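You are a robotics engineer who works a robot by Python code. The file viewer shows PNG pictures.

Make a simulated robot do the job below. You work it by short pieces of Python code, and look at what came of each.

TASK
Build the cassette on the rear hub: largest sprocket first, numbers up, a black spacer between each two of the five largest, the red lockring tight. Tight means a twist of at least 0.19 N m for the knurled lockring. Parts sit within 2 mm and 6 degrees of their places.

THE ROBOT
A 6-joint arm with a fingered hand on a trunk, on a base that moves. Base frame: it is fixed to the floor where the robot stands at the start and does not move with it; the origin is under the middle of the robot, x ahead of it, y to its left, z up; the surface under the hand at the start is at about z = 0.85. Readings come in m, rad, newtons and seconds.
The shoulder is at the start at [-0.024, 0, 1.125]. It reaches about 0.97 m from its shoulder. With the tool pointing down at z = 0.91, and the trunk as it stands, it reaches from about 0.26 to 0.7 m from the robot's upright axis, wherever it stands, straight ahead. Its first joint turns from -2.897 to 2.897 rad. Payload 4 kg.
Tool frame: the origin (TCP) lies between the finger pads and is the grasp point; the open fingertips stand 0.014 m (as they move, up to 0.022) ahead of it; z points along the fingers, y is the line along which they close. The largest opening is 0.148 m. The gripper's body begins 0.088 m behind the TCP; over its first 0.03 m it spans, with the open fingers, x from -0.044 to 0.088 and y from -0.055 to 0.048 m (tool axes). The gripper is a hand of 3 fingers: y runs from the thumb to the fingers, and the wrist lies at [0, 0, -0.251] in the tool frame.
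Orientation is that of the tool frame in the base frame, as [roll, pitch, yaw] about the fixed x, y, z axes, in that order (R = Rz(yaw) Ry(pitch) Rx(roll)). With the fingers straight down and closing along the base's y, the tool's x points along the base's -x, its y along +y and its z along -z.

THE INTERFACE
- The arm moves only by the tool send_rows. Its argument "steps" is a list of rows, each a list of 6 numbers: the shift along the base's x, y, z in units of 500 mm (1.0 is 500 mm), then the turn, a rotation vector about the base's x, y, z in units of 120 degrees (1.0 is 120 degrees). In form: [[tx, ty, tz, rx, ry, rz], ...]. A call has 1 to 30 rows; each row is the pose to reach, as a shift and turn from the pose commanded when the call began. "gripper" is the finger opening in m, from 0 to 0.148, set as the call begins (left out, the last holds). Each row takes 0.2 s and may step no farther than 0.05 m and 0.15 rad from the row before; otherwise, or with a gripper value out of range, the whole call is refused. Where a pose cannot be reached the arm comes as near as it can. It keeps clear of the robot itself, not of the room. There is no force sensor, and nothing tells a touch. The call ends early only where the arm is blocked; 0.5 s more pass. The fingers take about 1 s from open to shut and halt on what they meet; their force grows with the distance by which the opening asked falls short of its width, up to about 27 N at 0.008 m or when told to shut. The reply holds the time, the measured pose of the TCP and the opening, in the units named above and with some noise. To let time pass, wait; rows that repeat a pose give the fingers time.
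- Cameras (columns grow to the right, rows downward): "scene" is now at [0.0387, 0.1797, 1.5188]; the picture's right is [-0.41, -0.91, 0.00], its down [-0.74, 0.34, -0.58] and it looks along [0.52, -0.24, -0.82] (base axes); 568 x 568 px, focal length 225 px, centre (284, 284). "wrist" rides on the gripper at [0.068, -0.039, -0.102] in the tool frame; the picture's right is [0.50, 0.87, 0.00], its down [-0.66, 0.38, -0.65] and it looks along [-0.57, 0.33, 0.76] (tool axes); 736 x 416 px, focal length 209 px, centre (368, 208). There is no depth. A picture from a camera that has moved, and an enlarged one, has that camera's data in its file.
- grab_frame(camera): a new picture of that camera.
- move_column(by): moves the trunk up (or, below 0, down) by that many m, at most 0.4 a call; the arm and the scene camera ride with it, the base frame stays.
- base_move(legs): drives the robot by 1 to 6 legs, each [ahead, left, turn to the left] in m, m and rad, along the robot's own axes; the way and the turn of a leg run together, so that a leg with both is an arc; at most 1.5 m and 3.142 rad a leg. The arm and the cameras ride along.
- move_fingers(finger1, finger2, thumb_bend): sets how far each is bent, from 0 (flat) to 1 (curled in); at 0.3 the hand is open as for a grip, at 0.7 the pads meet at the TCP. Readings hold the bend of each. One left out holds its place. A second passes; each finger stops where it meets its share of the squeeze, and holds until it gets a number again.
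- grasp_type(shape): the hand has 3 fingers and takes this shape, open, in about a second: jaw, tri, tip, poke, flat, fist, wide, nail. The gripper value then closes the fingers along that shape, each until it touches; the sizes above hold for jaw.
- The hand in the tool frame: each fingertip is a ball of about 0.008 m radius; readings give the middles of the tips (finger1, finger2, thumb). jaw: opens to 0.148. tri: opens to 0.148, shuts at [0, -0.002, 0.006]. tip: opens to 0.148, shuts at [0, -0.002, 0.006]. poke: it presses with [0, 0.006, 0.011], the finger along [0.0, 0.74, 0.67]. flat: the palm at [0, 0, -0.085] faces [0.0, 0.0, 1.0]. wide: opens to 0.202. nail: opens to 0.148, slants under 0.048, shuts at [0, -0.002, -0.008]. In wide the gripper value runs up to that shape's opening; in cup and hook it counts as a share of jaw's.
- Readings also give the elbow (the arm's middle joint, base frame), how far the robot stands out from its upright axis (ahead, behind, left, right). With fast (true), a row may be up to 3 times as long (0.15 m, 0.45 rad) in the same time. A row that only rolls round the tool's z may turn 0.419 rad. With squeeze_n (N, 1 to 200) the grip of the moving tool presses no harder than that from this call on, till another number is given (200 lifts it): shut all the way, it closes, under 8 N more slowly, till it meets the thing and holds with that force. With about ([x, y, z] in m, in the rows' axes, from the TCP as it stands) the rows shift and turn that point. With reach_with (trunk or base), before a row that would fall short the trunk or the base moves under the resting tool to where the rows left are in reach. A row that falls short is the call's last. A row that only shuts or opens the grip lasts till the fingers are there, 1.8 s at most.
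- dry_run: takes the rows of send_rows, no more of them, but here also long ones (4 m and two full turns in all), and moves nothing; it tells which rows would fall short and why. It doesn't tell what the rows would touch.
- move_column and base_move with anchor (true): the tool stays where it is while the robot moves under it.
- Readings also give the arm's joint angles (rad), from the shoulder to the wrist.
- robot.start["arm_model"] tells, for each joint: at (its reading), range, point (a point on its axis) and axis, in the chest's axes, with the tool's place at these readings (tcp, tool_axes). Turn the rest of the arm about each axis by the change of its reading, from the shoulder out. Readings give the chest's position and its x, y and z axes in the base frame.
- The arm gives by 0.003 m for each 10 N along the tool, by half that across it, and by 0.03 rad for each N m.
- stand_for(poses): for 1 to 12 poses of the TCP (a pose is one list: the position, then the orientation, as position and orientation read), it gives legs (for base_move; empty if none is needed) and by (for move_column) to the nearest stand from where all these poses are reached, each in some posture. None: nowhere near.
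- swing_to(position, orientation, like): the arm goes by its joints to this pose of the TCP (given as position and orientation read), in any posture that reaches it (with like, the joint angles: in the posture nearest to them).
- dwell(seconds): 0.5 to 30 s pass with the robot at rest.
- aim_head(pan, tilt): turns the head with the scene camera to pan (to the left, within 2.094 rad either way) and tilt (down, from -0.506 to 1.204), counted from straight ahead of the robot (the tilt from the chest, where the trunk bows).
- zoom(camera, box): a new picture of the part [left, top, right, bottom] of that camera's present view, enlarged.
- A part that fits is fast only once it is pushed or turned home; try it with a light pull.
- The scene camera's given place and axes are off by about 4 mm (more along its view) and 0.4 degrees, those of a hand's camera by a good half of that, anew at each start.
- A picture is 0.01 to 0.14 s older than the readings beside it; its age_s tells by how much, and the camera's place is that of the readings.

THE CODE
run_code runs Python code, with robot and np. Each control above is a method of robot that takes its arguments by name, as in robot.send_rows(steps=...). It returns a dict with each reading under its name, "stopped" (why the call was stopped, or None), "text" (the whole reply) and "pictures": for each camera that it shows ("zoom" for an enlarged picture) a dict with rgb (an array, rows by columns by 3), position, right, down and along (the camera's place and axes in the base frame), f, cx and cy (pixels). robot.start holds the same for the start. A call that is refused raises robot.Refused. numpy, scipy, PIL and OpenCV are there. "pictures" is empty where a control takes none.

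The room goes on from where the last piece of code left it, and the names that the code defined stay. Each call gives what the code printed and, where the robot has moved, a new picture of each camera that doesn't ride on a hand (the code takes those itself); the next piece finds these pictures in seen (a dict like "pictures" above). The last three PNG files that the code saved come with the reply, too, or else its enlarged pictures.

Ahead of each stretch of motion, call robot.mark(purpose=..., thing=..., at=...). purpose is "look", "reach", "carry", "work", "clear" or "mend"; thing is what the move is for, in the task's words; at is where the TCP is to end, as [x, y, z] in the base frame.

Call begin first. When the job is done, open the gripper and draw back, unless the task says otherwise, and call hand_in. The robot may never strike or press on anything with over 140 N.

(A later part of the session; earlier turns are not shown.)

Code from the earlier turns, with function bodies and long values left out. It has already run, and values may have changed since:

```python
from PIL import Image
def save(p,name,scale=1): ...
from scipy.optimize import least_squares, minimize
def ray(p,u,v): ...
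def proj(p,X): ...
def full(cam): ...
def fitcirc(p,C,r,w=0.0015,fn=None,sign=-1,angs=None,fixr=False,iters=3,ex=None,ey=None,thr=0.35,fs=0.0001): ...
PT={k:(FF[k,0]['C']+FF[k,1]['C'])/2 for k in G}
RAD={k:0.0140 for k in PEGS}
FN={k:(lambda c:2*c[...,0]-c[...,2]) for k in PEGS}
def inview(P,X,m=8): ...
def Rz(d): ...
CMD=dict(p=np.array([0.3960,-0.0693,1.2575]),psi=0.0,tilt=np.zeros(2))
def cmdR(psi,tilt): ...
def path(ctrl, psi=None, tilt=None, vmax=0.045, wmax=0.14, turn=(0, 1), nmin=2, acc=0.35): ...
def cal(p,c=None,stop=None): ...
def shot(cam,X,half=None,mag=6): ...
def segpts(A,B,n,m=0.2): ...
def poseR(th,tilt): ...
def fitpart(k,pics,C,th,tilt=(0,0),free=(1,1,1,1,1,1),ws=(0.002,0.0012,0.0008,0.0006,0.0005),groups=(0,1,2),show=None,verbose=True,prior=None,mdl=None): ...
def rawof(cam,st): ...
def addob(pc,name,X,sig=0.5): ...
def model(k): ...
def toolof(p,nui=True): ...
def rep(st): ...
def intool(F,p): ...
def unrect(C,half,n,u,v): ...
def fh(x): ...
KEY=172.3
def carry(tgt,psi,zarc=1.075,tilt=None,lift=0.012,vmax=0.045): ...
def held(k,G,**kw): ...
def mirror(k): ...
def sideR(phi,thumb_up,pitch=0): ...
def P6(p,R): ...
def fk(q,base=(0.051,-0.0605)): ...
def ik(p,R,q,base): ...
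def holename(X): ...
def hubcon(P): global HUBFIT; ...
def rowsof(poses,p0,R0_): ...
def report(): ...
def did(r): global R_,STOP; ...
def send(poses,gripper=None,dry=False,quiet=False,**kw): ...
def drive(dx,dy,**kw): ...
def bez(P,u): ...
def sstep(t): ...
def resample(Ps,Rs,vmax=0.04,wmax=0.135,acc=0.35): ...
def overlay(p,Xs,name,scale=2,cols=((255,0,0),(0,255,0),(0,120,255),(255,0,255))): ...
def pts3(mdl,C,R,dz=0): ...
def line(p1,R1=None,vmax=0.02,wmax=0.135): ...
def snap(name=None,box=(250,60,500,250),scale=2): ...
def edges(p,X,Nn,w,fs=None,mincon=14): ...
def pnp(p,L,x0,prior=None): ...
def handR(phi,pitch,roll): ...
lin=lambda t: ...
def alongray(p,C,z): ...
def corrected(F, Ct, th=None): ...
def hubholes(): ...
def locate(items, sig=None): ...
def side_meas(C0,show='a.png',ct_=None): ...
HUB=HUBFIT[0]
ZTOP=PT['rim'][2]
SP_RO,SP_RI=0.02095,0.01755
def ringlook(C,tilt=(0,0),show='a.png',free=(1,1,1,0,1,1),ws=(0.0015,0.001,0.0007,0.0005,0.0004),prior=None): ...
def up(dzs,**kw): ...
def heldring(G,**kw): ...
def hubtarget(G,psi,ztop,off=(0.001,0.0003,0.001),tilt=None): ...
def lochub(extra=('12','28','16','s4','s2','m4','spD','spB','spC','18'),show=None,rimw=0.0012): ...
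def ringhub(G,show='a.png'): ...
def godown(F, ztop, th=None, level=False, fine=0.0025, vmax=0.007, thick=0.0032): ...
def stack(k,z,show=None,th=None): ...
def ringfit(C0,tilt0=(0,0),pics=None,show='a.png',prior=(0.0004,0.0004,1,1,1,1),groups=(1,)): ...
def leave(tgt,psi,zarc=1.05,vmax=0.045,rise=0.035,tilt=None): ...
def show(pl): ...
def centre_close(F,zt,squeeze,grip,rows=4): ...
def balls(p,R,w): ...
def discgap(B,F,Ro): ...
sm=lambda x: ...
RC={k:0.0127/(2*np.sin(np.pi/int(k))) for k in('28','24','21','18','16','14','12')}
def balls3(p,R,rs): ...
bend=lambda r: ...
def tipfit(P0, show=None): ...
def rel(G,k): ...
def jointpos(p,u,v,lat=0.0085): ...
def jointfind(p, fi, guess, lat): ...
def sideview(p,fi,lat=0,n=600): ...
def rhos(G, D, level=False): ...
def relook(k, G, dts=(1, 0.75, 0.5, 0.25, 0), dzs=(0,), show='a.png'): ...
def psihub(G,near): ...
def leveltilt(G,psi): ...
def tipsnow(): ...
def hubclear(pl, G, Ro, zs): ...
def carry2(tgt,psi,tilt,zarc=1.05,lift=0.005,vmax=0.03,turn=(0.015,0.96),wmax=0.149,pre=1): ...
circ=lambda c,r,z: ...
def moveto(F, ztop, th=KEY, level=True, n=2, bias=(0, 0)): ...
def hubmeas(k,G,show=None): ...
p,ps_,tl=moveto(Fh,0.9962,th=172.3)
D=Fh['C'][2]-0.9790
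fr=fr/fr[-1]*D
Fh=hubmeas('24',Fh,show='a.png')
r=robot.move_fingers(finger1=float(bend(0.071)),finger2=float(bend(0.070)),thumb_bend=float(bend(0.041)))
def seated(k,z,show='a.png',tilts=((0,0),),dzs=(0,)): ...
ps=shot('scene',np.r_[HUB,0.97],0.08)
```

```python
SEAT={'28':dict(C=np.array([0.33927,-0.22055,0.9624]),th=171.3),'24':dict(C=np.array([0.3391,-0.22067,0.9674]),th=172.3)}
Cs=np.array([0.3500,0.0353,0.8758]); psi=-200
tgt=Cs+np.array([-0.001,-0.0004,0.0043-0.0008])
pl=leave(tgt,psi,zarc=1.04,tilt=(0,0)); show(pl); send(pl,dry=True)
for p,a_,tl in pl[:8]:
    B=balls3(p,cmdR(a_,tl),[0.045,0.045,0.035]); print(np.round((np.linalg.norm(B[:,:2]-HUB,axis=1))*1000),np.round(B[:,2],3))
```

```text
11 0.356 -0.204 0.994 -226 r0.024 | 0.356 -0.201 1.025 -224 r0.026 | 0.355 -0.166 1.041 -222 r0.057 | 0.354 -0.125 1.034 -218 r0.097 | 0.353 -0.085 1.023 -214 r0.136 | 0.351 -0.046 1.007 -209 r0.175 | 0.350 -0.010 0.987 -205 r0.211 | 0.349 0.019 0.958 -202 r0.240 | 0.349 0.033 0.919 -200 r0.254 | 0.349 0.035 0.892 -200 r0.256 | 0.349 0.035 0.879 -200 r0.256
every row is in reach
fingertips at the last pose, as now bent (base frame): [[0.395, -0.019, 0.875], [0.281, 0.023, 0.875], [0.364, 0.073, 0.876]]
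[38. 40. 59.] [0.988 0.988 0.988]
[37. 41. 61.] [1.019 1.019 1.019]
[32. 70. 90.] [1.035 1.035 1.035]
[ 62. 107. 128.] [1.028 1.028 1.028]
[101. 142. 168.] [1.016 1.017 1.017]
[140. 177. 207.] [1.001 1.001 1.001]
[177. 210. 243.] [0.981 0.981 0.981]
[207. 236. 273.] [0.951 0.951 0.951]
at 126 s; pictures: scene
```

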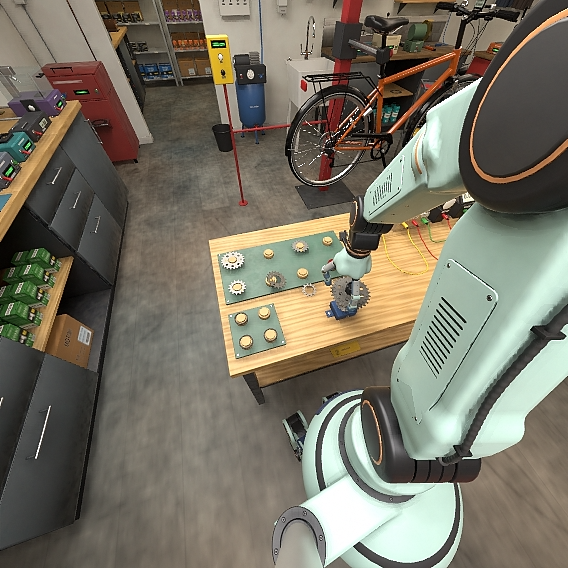

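```python
robot.mark(purpose='reach',thing='black spacer',at=[float(x) for x in tgt])
send(pl,gripper=0.053)
S1=ringlook(Cs,show='a.png',free=(1,1,1,0,0,0),ws=(0.0025,0.0015,0.001,0.0007,0.0005,0.0004))
F=stack('24',0.9674); save(S1['pw'],'b.png',1.5)
```

```text
stop 73 t 128.7 cmd [0.349  0.0349 0.8793] -200.0 read-cmd mm [2.  1.7 0.9] mrad [-5.2  1.9 -6.9] w 0.0526 q [-0.309, 0.314, 0.0, 2.375, -0.138, 0.33, 2.358] chest [-0.0038, -0.0621, 1.1294]
  tips [[0.03, 0.0172, 0.0062], [-0.0302, 0.0174, 0.0063], [0.0002, -0.0341, 0.0064]] [0.56, 0.56, 0.56]
sp C [349.72  34.94 874.47] th 0.0 tilt deg [0. 0.] sd [0.02 0.01 0.03 0.   0.   0.  ]
    [(0, 70, 120, 0.005, 0.054), (1, 96, 120, 0.002, 0.034)]
  in tool: c mm [-0.75  1.4   5.37] tilt [0.05 0.29]
24 C [ 339.32 -220.82  967.57] th 172.46 tilt deg [-0.17 -0.15] sd [0.13 0.15 0.26 1.   1.76 2.07]
    [(1, 74, 216, 0.006, 0.086), (2, 44, 144, -0.022, 0.173)]
at 129 s; pictures: scene, a.png, b.png
```

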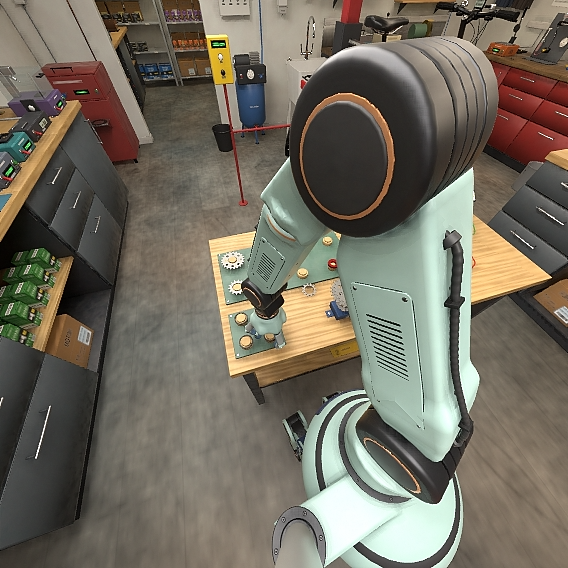

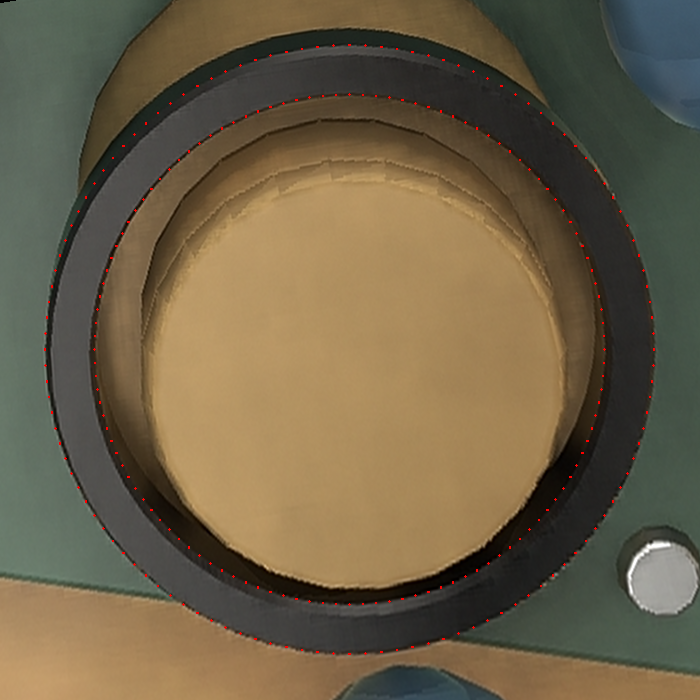

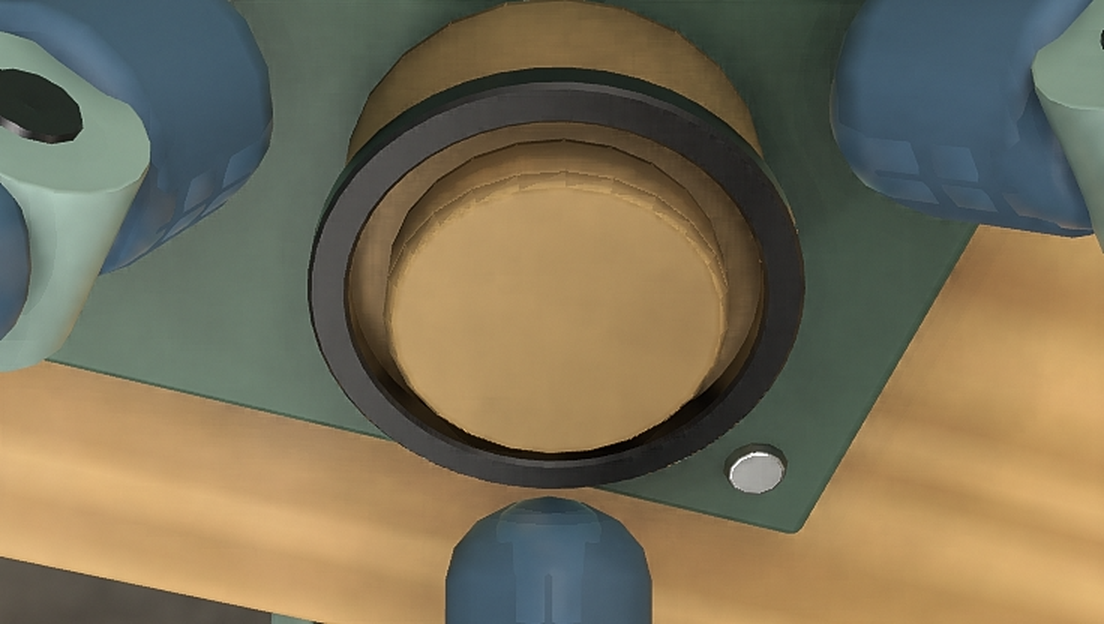

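```python
def locw(names):
    items=[]; P=cal(dict(full('wrist'),cam='wrist'))
    for k in names:
        if not inview(P,PT[k],20): continue
        p=shot('wrist',PT[k],RAD[k]*1.5)
        try: F=fitcirc(p,PT[k],RAD[k],0.0025,fn=FN[k],sign=-1,iters=4)
        except Exception: continue
        if F['n']>=65 and abs(F['r']-RAD[k])<0.0004 and F['mad']<0.15: items.append((p,PT[k],proj(p,F['C'])[0],max(1.0,0.00012*p['f']/np.linalg.norm(PT[k]-p['position'])))); print(k,round(F['r']*1000,2),end=' ')
    if items: locate(items)
    return items
locw(['spA','spB','spC','spD','s1','s2','s3','s4','hs','m2','m4','12'])
S1=ringlook(Cs,show=None,free=(1,1,1,0,0,0)); t,R=toolof(S1['pw']); print(t, R.T@(np.r_[S1['C'][:2],0.8758]-t))
S1b=ringlook(Cs,show=None,free=(1,1,0,0,0,0))
```

```text
spB 13.66 spD 13.67 s3 2.9 s4 2.85 hs 4.44 nui [-0.39  0.43 -1.02 -0.42 -0.23 -0.1 ] res [-0.1  0.5  0.3 -0.3 -0.5  0.2 -0.  -0.4  0.3  0.2]
sp C [349.98  35.41 875.59] th 0.0 tilt deg [0. 0.] sd [0.02 0.01 0.03 0.   0.   0.  ]
    [(0, 69, 120, -0.006, 0.051), (1, 94, 120, -0.002, 0.028)]
  in tool: c mm [-0.72  1.39  5.34] tilt [0.02 0.29]
[0.3511 0.0365 0.8809] [-0.0007  0.0014  0.0051]
sp C [350.15  35.47 875.8 ] th 0.0 tilt deg [0. 0.] sd [0.01 0.01 0.   0.   0.   0.  ]
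    [(0, 85, 120, -0.01, 0.075), (1, 94, 120, -0.037, 0.047)]
  in tool: c mm [-0.59  1.28  5.13] tilt [0.02 0.29]
at 129 s; pictures: 1033_zoom.png, 1035_zoom.png, 1037_zoom.png
```

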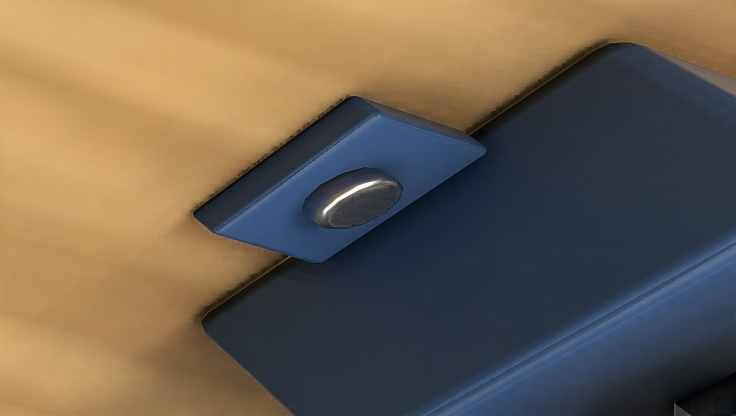

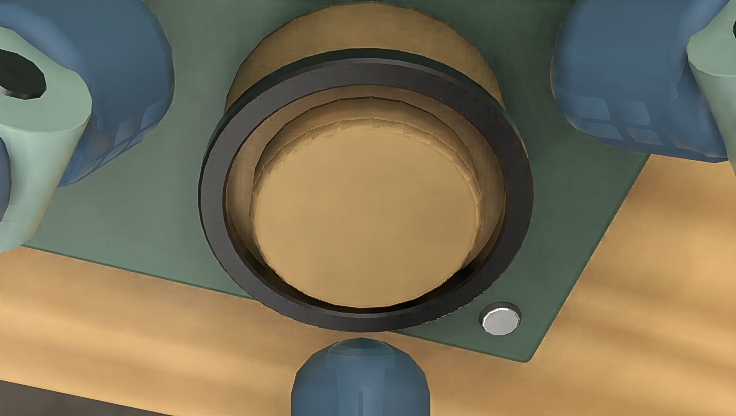

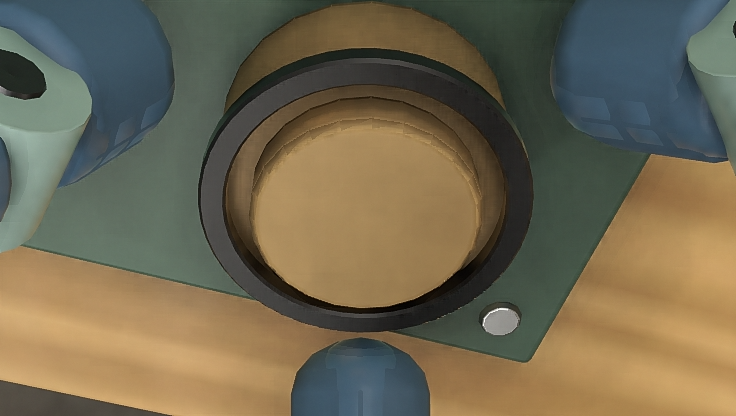

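```python
robot.mark(purpose='reach',thing='black spacer',at=[float(x) for x in CMD['p']+CMD['R']@(S1['ct']-np.array([0,0,0.0042]))])
centre_close(S1,0.0042,7,0.026,rows=4)
S2=ringlook(S1['C'],show='a.png'); print(np.hypot(*tipsnow()[:,:2].T))
```

```text
shift [-1.15 -1.06 -1.14]
stop 74 t 129.6 cmd [0.3478 0.0338 0.8782] -200.0 read-cmd mm [1.1 1.6 0.8] mrad [-5.2  1.9 -6.9] w 0.0385 q [-0.305, 0.316, 0.0, 2.381, -0.138, 0.323, 2.353] chest [-0.0038, -0.0621, 1.1294]
  tips [[0.0222, 0.0135, 0.0062], [-0.0224, 0.0123, 0.0055], [0.0001, -0.0248, 0.0064]] [0.6, 0.6, 0.6]
sp C [350.33  34.64 876.71] th 0.0 tilt deg [-1.02 -0.11] sd [0.04 0.01 0.06 0.   0.92 1.07]
    [(0, 87, 120, -0.021, 0.039), (1, 71, 120, -0.024, 0.046)]
  in tool: c mm [-0.31  0.23  3.37] tilt [-0.38 -0.69]
[0.026  0.0256 0.0248]
at 130 s; pictures: scene, a.png
```

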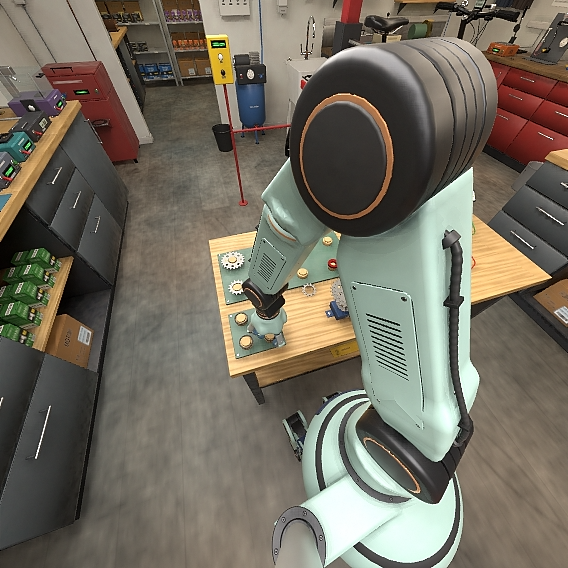

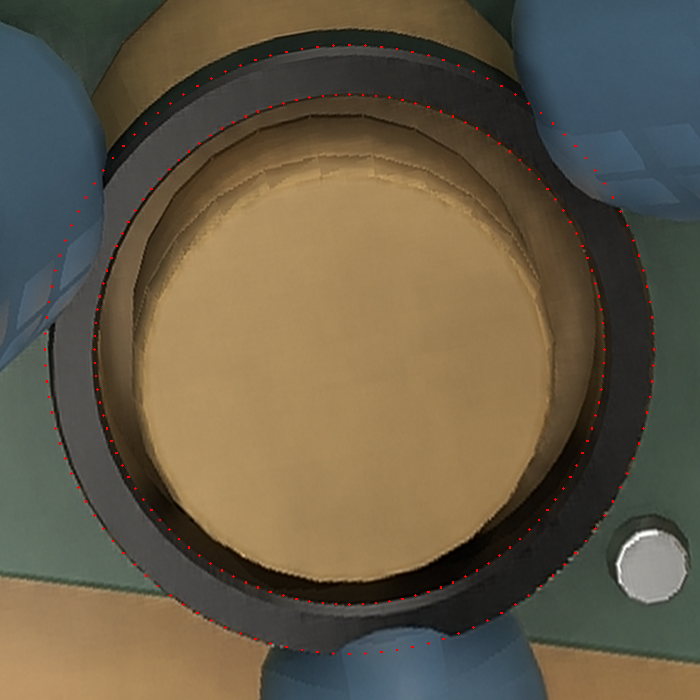

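```python
robot.mark(purpose='carry',thing='black spacer',at=[float(HUB[0]),float(HUB[1]),1.004])
up([0.003,0.008,0.012])
S3=heldring(S2,show='a.png'); print(np.hypot(*tipsnow()[:,:2].T))
```

```text
stop 75 t 130.7 cmd [0.3478 0.0338 0.8902] -200.0 read-cmd mm [1.4 0.5 2.1] mrad [-5.2  1.9 -6.9] w 0.0384 q [-0.305, 0.281, 0.0, 2.381, -0.124, 0.358, 2.339] chest [-0.0038, -0.0621, 1.1294]
  tips [[0.0222, 0.0135, 0.0062], [-0.0224, 0.0123, 0.0055], [0.0001, -0.0248, 0.0064]] [0.6, 0.6, 0.6]
sp C [348.56  32.31 887.95] th 0.0 tilt deg [-0.46  0.45] sd [0.03 0.01 0.05 0.   0.95 0.93]
    [(0, 81, 120, 0.006, 0.029), (1, 77, 120, 0.008, 0.022)]
  in tool: c mm [-0.46  0.62  3.68] tilt [ 0.22 -0.34]
[0.026  0.0256 0.0248]
at 131 s; pictures: scene, a.png
```

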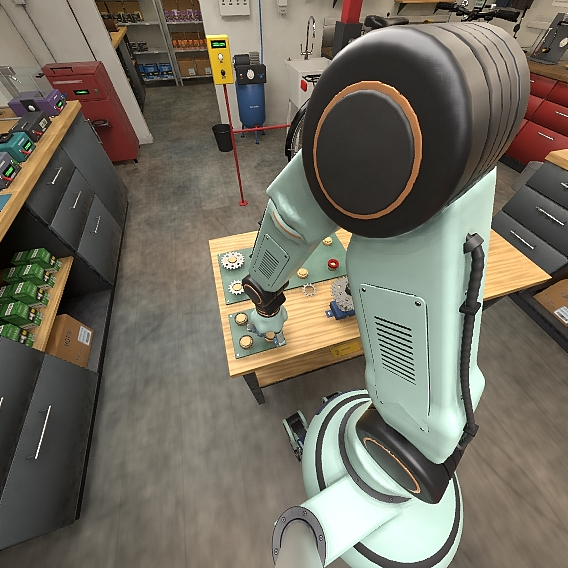

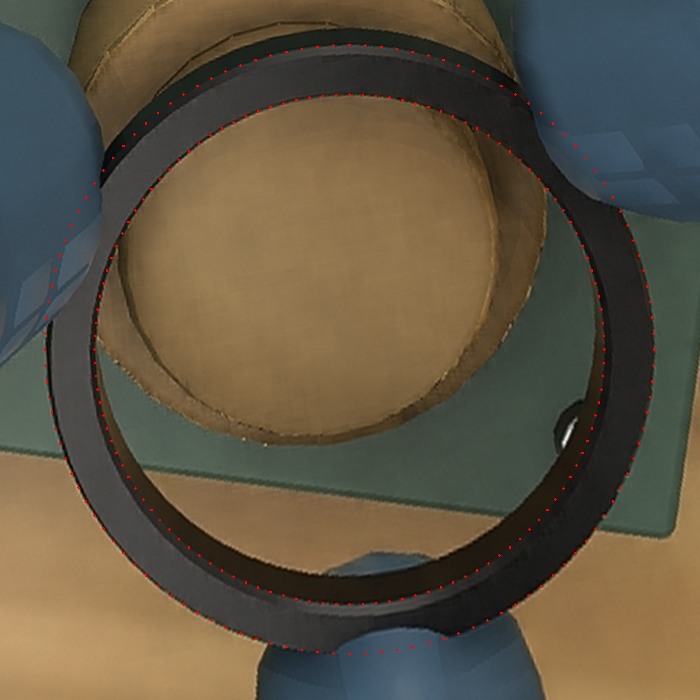

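```python
def carry3(tgt,psi,tilt,zarc=1.055,vmax=0.045,turn=(0.02,0.93),wmax=0.147):
    p=CMD['p'].copy(); tgt=np.array(tgt,float); mid=p*0.55+tgt*0.45
    return path([p+[0,0,0.03],[*(p*0.93+tgt*0.07)[:2],p[2]+0.10],[mid[0],mid[1],zarc+0.005],[tgt[0],tgt[1],zarc],[tgt[0],tgt[1],tgt[2]+0.025],tgt],psi=psi,tilt=tilt,turn=turn,vmax=vmax,wmax=wmax)
ph=-226; tgt=hubtarget(S3,ph,1.0005,off=(0.0012,0.0005,0.0005),tilt=(0,0))
pl=carry3(tgt,ph,(0,0),zarc=1.06,vmax=0.04); show(pl); g=hubclear(pl,S3,0.021,0); print(g)
assert g[1].min()>15
send(pl)
def ringmeas(G,show='a.png'):
    lochub(); F=heldring(G,show=None); ps=shot('scene',F['C'],0.03)
    Fs=fitpart('sp',[ps],F['C'],0,F['tilt'],free=(1,1,0,0,0,0),ws=(0.0015,0.001,0.0008),groups=(1,),verbose=False)
    print('off',np.round((F['C'][:2]-HUB)*1000,2),'scene',np.round((Fs['C'][:2]-HUB)*1000,2),'top',round(F['C'][2]*1000,2),'tilt',np.round(np.degrees(F['tilt']),2))
    if show:
        a=np.linspace(0,6.283,90); rim=np.c_[HUB[0]+0.0145*np.cos(a),HUB[1]+0.0145*np.sin(a),np.full(90,ZTOP)]
        u,v=proj(ps,F['C'])[0]; im=overlay(ps,[pts3(model('sp'),F['C'],F['R']),rim],None,scale=5)[int(v*5)-416:int(v*5)+416,int(u*5)-350:int(u*5)+350]
        Image.fromarray(np.concatenate([overlay(F['pw'],[pts3(model('sp'),F['C'],F['R']),rim],None,scale=2)[:,250:1250],im],1)).save(show)
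    return F
S4=ringmeas(S3)
```

```text
12 0.348 0.033 0.905 -200 r0.254 | 0.348 0.028 0.934 -201 r0.249 | 0.347 0.014 0.969 -204 r0.235 | 0.346 -0.008 1.001 -207 r0.213 | 0.345 -0.037 1.027 -210 r0.184 | 0.344 -0.070 1.045 -214 r0.151 | 0.343 -0.107 1.056 -217 r0.114 | 0.342 -0.145 1.060 -220 r0.076 | 0.340 -0.183 1.057 -223 r0.038 | 0.339 -0.216 1.039 -225 r0.005 | 0.339 -0.221 1.015 -226 r0.001 | 0.339 -0.221 1.004 -226 r0.001
(array([209., 203., 188., 166., 137., 108.,  79.,  54.,  40.,  22.,   1.,  -2.]), array([ 215.,  210.,  196.,  174.,  147.,  118.,   88.,   62.,   46., 1000., 1000., 1000.]))
stop 76 t 133.5 cmd [ 0.339  -0.221   1.0037] -226.0 read-cmd mm [-0.4  0.7  2. ] mrad [-3.1  7.5  2.9] w 0.0379 q [0.482, 0.037, 0.0, 2.26, 0.084, 0.735, 1.826] chest [-0.0038, -0.0621, 1.1294]
  tips [[0.0222, 0.0135, 0.0062], [-0.0224, 0.0123, 0.0055], [0.0003, -0.0258, 0.0045]] [0.6, 0.6, 0.6]
s4 s2 spD spB nui [-0.2  -1.19  0.06  0.94 -0.26 -1.63] res [ 0.2 -0.   0.2  0.4 -0.2 -0.  -0.3 -0.2 -0.  -0.5]
axle 4.6 89 rim 86 0.14
nui [-0.22 -0.96  0.08  1.21 -0.33 -1.05] res [ 0.3 -0.1  0.1  0.4 -0.1 -0.  -0.3 -0.2  0.1 -1.7 -0.1  0.5]
sp C [ 339.95 -221.05 1001.46] th 0.0 tilt deg [0.09 0.6 ] sd [0.03 0.01 0.05 0.   0.96 0.93]
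    [(0, 74, 120, 0.011, 0.047), (1, 86, 120, 0.006, 0.024)]
  in tool: c mm [-0.28  0.83  3.8 ] tilt [ 0.31 -0.01]
off [ 0.51 -0.4 ] scene [ 0.28 -0.42] top 1001.46 tilt [0.09 0.6 ]
at 134 s; pictures: scene, a.png
```

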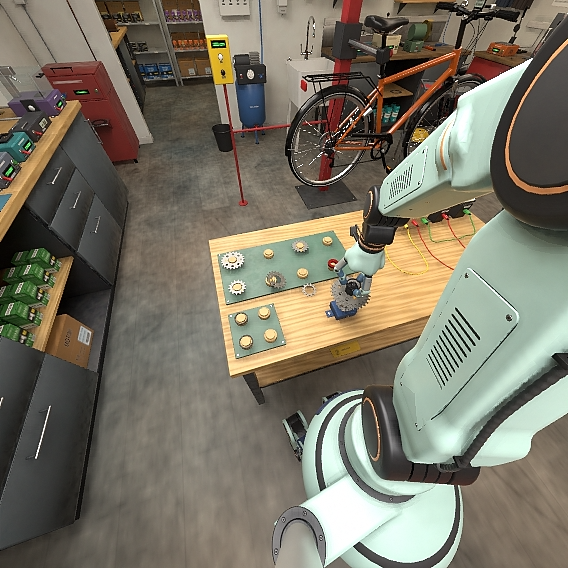

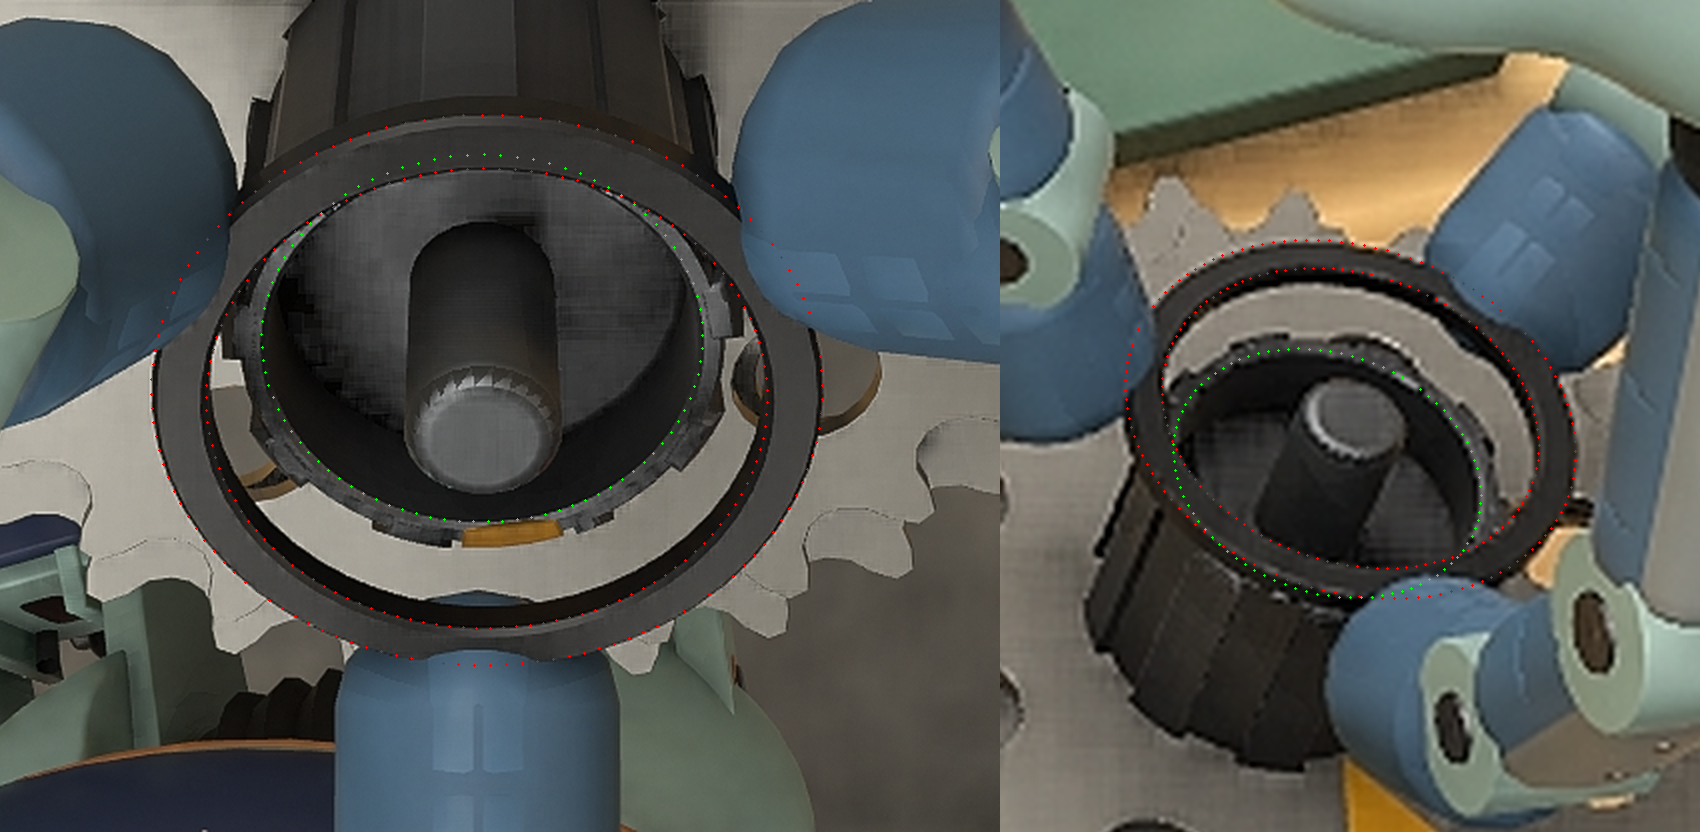

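```python
F=dict(S4); F['C']=S4['C']+[-0.0001,0,0]; F['th']=0
p,ps_,tl=moveto(F,0.9790,th=None,level=False); D=F['C'][2]-0.9790
fr=np.cumsum([2,2.2,2,2.2,3.2,4,3.6,2.2,1.1]); fr=fr/fr[-1]*D
robot.mark(purpose='carry',thing='black spacer',at=[float(x) for x in p])
send([(p+[0,0,D-f],ps_,tl) for f in fr]); print(np.hypot(*tipsnow()[:,:2].T))
lochub(); S5=ringfit(np.r_[HUB,0.9790],show='a.png'); print(intool(S5,cal(dict(full('wrist'),cam='wrist'))))
```

```text
stop 77 t 135.8 cmd [ 0.3386 -0.2206  0.9812] -226.0 read-cmd mm [ 0.8 -0.5  2.8] mrad [-3.1  7.5  4.9] w 0.0357 q [0.476, 0.08, 0.0, 2.283, 0.087, 0.667, 1.82] chest [-0.0039, -0.0621, 1.1294]
  tips [[0.0192, 0.0111, 0.0039], [-0.0208, 0.0121, 0.0043], [0.0001, -0.0214, 0.0036]] [0.63, 0.62, 0.61]
[0.0222 0.0241 0.0214]
s4 s2 spD spB nui [-0.07 -0.29 -0.41  0.89 -1.99 -0.  ] res [ 0.4  0.1  0.   0.2 -0.2  0.  -0.2 -0.3  0.  -0.1]
axle 4.6 87 rim 59 0.19
nui [-0.04 -0.45 -0.47  0.65 -1.88 -0.44] res [ 0.3  0.1  0.1  0.3 -0.3 -0.  -0.2 -0.3 -0.4  1.   0.3 -0.8]
sp C [ 339.14 -221.89  976.5 ] th 0.0 tilt deg [ 3.98 -3.7 ] sd [0.04 0.04 0.05 0.   3.39 2.09]
    [(1, 10, 120, -0.009, 0.177)]
    [(1, 16, 120, -0.035, 0.604)]
(array([-0.0004,  0.0017,  0.0071]), np.float64(-45.5543083670853), array([0.1586, 5.8032]))
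at 136 s; pictures: scene, a.png
```

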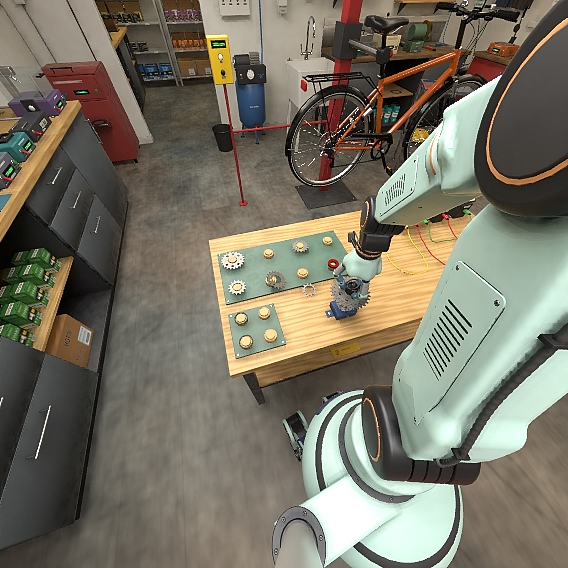

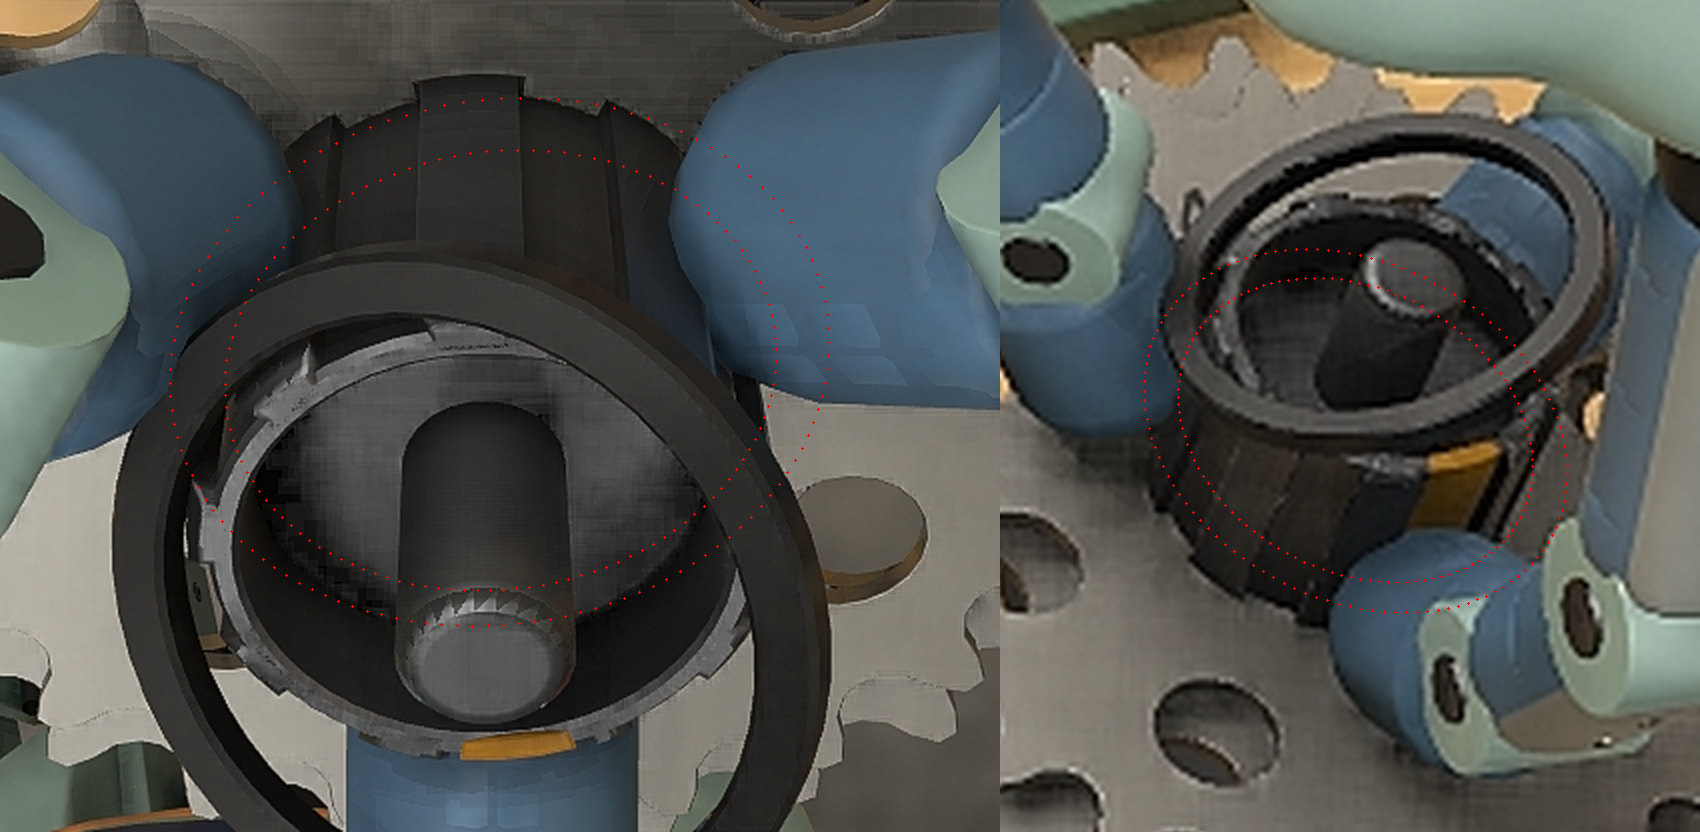

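```python
pz=shot('wrist',np.r_[HUB,0.996],0.034); ps=shot('scene',np.r_[HUB,0.995],0.03)
best=None; m,nn,g=model('sp')
for tl in (0.25,0.35,0.45):
  for az in (40,60,80,100):
    for z in(0.995,0.998):
      tt=np.array([-np.sin(np.radians(az)),np.cos(np.radians(az))])*tl
      try: F=fitpart('sp',[pz],np.r_[HUB+0.001*np.array([np.cos(np.radians(az)),np.sin(np.radians(az))]),z],0,tt,free=(1,1,1,0,1,1),ws=(0.002,0.0015,0.001,0.0007),verbose=False)
      except Exception: continue
      X=pts3((m,),F['C'],F['R']); Nn=np.c_[nn,np.zeros(len(nn))]@F['R'].T; ee,ok=edges(pz,X,Nn,0.0008); sc=(ok&(np.abs(ee)<0.00015)).sum()
      if best is None or sc>best[0]: best=(sc,F)
F=best[1]; print(best[0]); S6=fitpart('sp',[pz,ps],F['C'],0,F['tilt'],free=(1,1,1,0,1,1),ws=(0.0007,0.0005,0.0004))
n=S6['R'][:,2]; print('off',(S6['C'][:2]-HUB)*1000,'low az',np.degrees(np.arctan2(n[1],n[0])),'tilt',np.degrees(np.arccos(n[2])))
u,v=proj(ps,S6['C'])[0]; im=overlay(ps,[pts3(model('sp'),S6['C'],S6['R'])],None,scale=5)[int(v*5)-416:int(v*5)+416,int(u*5)-350:int(u*5)+350]
Image.fromarray(np.concatenate([overlay(pz,[pts3(model('sp'),S6['C'],S6['R'])],None,scale=2)[:,250:1250],im],1)).save('a.png')
t,R=toolof(pz); B=t+tipsnow()@R.T; print(t,(B[:,:2]-HUB)*1000,np.linalg.norm(B[:,:2]-HUB,axis=1),B[:,2])
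```

```text
96
sp C [ 340.4  -219.13  999.01] th 0.0 tilt deg [-20.6   19.82] sd [0.01 0.01 0.02 0.   1.03 1.03]
    [(0, 73, 120, 0.045, 0.08), (1, 21, 120, 0.023, 0.195)]
    [(0, 69, 120, -0.042, 0.26), (1, 12, 120, -0.665, 0.732)]
off [0.9526 1.5132] low az 46.09843030099441 tilt 28.58928594533737
[ 0.3407 -0.221   0.9835] [[  6.6791 -21.8239]
 [-21.9772   6.1023]
 [ 16.5983  14.5457]] [0.0228 0.0228 0.0221] [0.9797 0.9794 0.9798]
at 136 s; pictures: a.png
```

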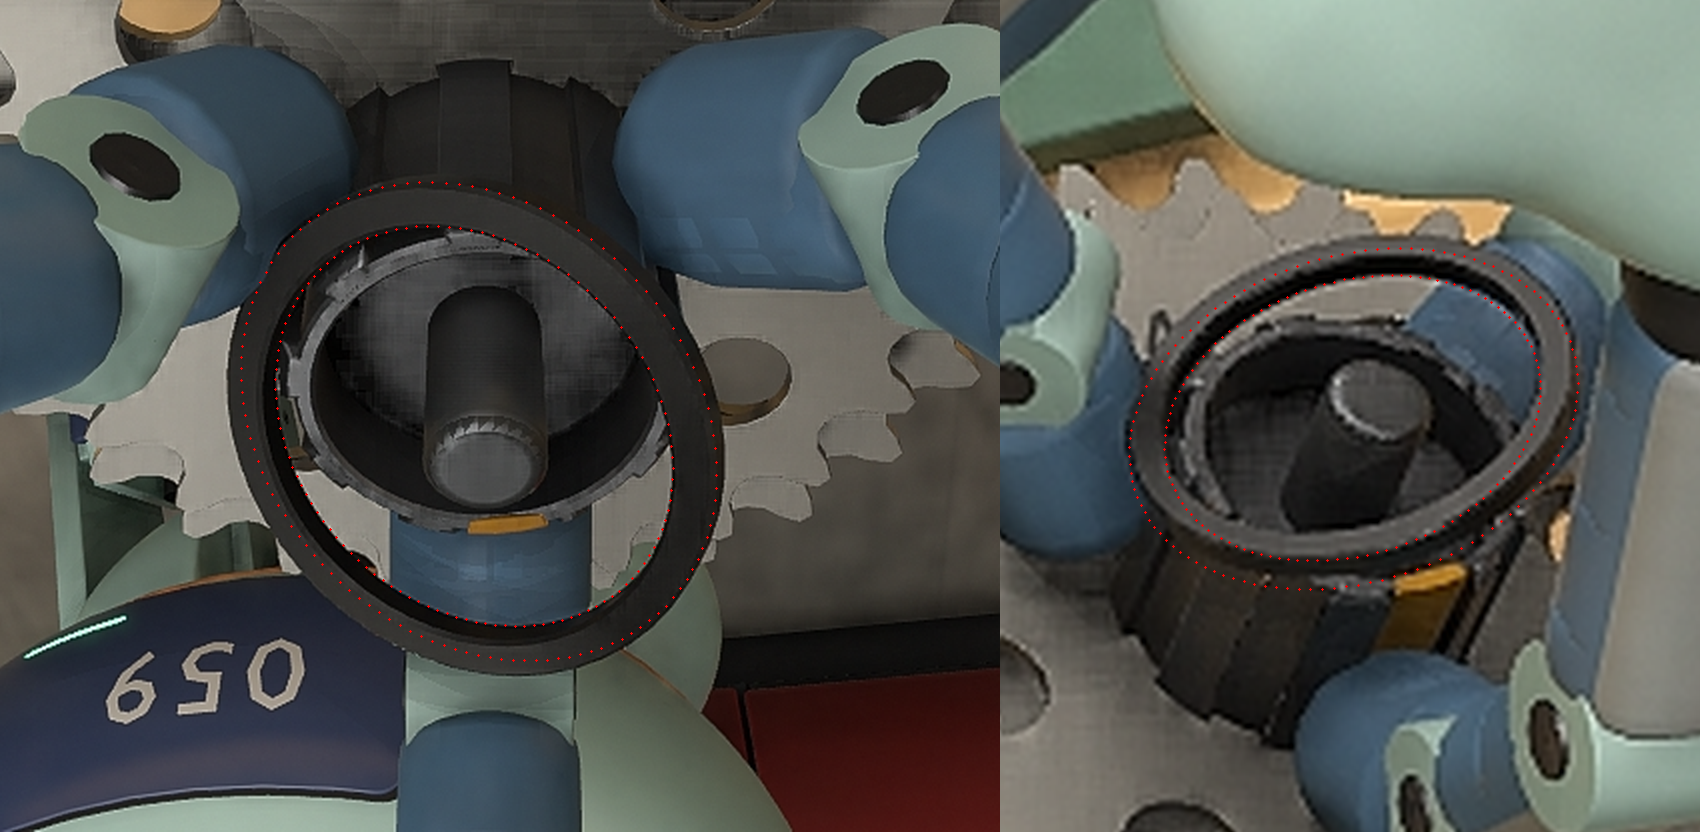

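```python
def ringscore(x,pics,th=0.00315):
    pass
# hand-picked points on the top face's edges (wrist picture at 2x, cropped by 250; scene at 5x)
Image.fromarray(np.array(Image.fromarray(np.clip((pz['rgb']/255.)**0.55*255,0,255).astype(np.uint8)).resize((1472,832),Image.LANCZOS))).save('a.png')
u,v=proj(ps,np.r_[HUB,0.998])[0]; u0,v0=int(u)-60,int(v)-60
Image.fromarray(np.array(Image.fromarray(np.clip((ps['rgb'][v0:v0+120,u0:u0+120]/255.)**0.6*255,0,255).astype(np.uint8)).resize((960,960),Image.LANCZOS))).save('b.png'); print(u0,v0)
```

```text
226 220
at 136 s; pictures: a.png, b.png
```

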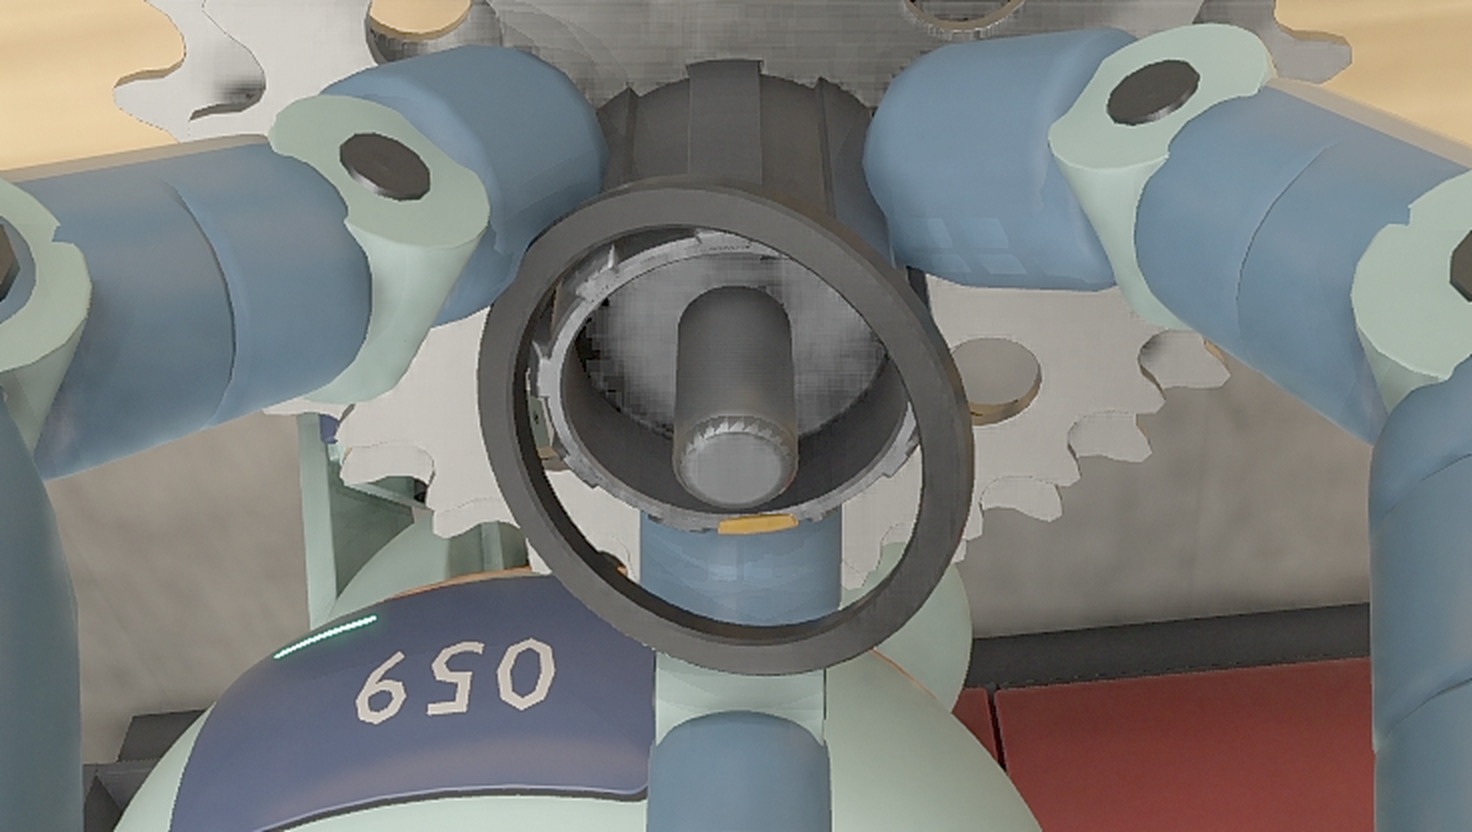

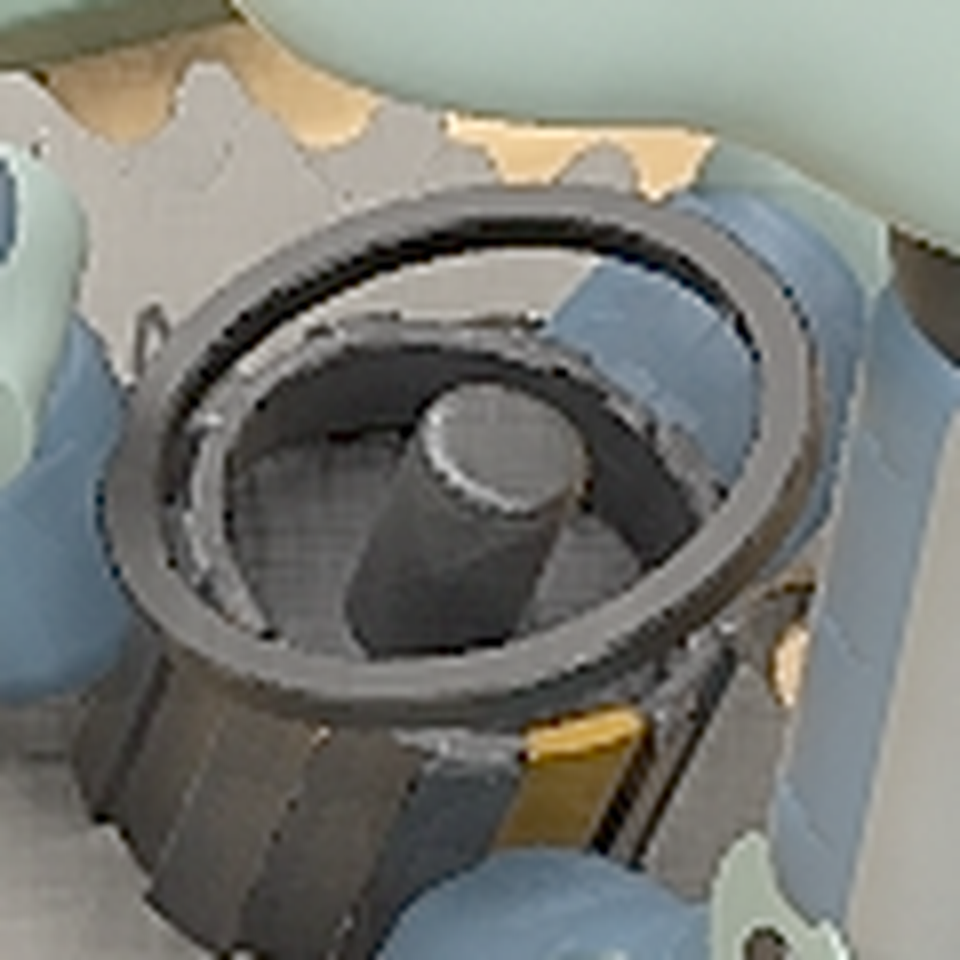

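```python
wo=np.array([(478,385),(490,470),(520,535),(600,620),(690,664),(765,674),(850,655),(930,590),(963,480),(940,370),(880,285),(790,213),(690,187),(590,205),(520,290)])/2
wi=np.array([(515,385),(530,470),(570,550),(650,612),(760,642),(850,612),(915,530),(922,440),(890,345),(800,262),(680,226),(590,243),(530,315)])/2
so=np.array([(108,500),(150,610),(250,670),(370,700),(560,670),(720,560),(810,400),(760,270),(600,195),(450,192),(280,262),(150,395)])/8+[u0,v0]
si=np.array([(165,480),(200,590),(380,660),(550,630),(700,530),(762,400),(700,280),(520,215),(330,270),(200,380)])/8+[u0,v0]
def f(x):
    R=poseR(0,x[3:]); out=[]
    for p,uv,r0,sg in((pz,wo,SP_RO,0.0002),(pz,wi,SP_RI,0.0002),(ps,so,SP_RO,0.0004),(ps,si,SP_RI,0.0004)):
        for u,v in uv:
            o,d=ray(p,u,v); ol=(o-x[:3])@R; dl=d@R; q=ol-dl*ol[2]/dl[2]; out.append((np.hypot(q[0],q[1])-r0)/sg)
    return np.array(out)
o=least_squares(f,np.r_[S6['C'],S6['tilt']],loss='cauchy',x_scale=[1e-3]*3+[.02]*2); print(np.round(o.fun,1))
S6=dict(C=o.x[:3],tilt=o.x[3:],R=poseR(0,o.x[3:]),th=0); n=S6['R'][:,2]
print(S6['C'],'off',(S6['C'][:2]-HUB)*1000,'bottom centre',((S6['C']-n*0.00315)-np.r_[HUB,ZTOP])*1000,'low az',np.degrees(np.arctan2(n[1],n[0])),'tilt',np.degrees(np.arccos(n[2])))
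a=np.radians(np.arange(0,360,20)); E=S6['C']+np.c_[SP_RI*np.cos(a),SP_RI*np.sin(a),np.full(len(a),-0.00315)]@S6['R'].T
print(np.c_[np.degrees(a),np.linalg.norm(E[:,:2]-HUB,axis=1)*1000,(E[:,2]-ZTOP)*1000].round(1))
u,v=proj(ps,S6['C'])[0]; im=overlay(ps,[pts3(model('sp'),S6['C'],S6['R'])],None,scale=5)[int(v*5)-416:int(v*5)+416,int(u*5)-350:int(u*5)+350]
Image.fromarray(np.concatenate([overlay(pz,[pts3(model('sp'),S6['C'],S6['R'])],None,scale=2)[:,250:1250],im],1)).save('a.png')
```

```text
[-0.8  0.2  0.8  0.5 -0.5 -1.2 -2.  -1.6 -2.3 -2.9 -4.3 -2.3 -1.9 -1.5 -8.  -1.2 -2.5  0.3 -0.9  0.7 -0.5  0.2 -0.   1.4 -0.3  0.3  2.8  0.4 -1.8 -1.5 -2.1
 -0.5 -0.1 -2.3 -1.1 -1.  -0.6  0.5 -1.8 -3.6 -1.7 -0.6  0.1  0.1 -0.   0.5  0.2  2.6  0.2 -1.1]
[ 0.3416 -0.219   1.0011] off [2.1775 1.6821] bottom centre [1.0121 0.7553 5.1288] low az 38.49489101472481 tilt 28.209834710467778
[[  0.   17.3  -1.4]
 [ 20.   16.9  -2.7]
 [ 40.   16.7  -3.2]
 [ 60.   16.9  -2.6]
 [ 80.   17.3  -1.1]
 [100.   17.6   1.2]
 [120.   17.7   3.9]
 [140.   17.3   6.8]
 [160.   16.4   9.5]
 [180.   15.4  11.6]
 [200.   14.5  13. ]
 [220.   14.2  13.4]
 [240.   14.6  12.8]
 [260.   15.6  11.3]
 [280.   16.6   9.1]
 [300.   17.4   6.4]
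 [320.   17.8   3.5]
 [340.   17.7   0.8]]
at 136 s; pictures: a.png
```

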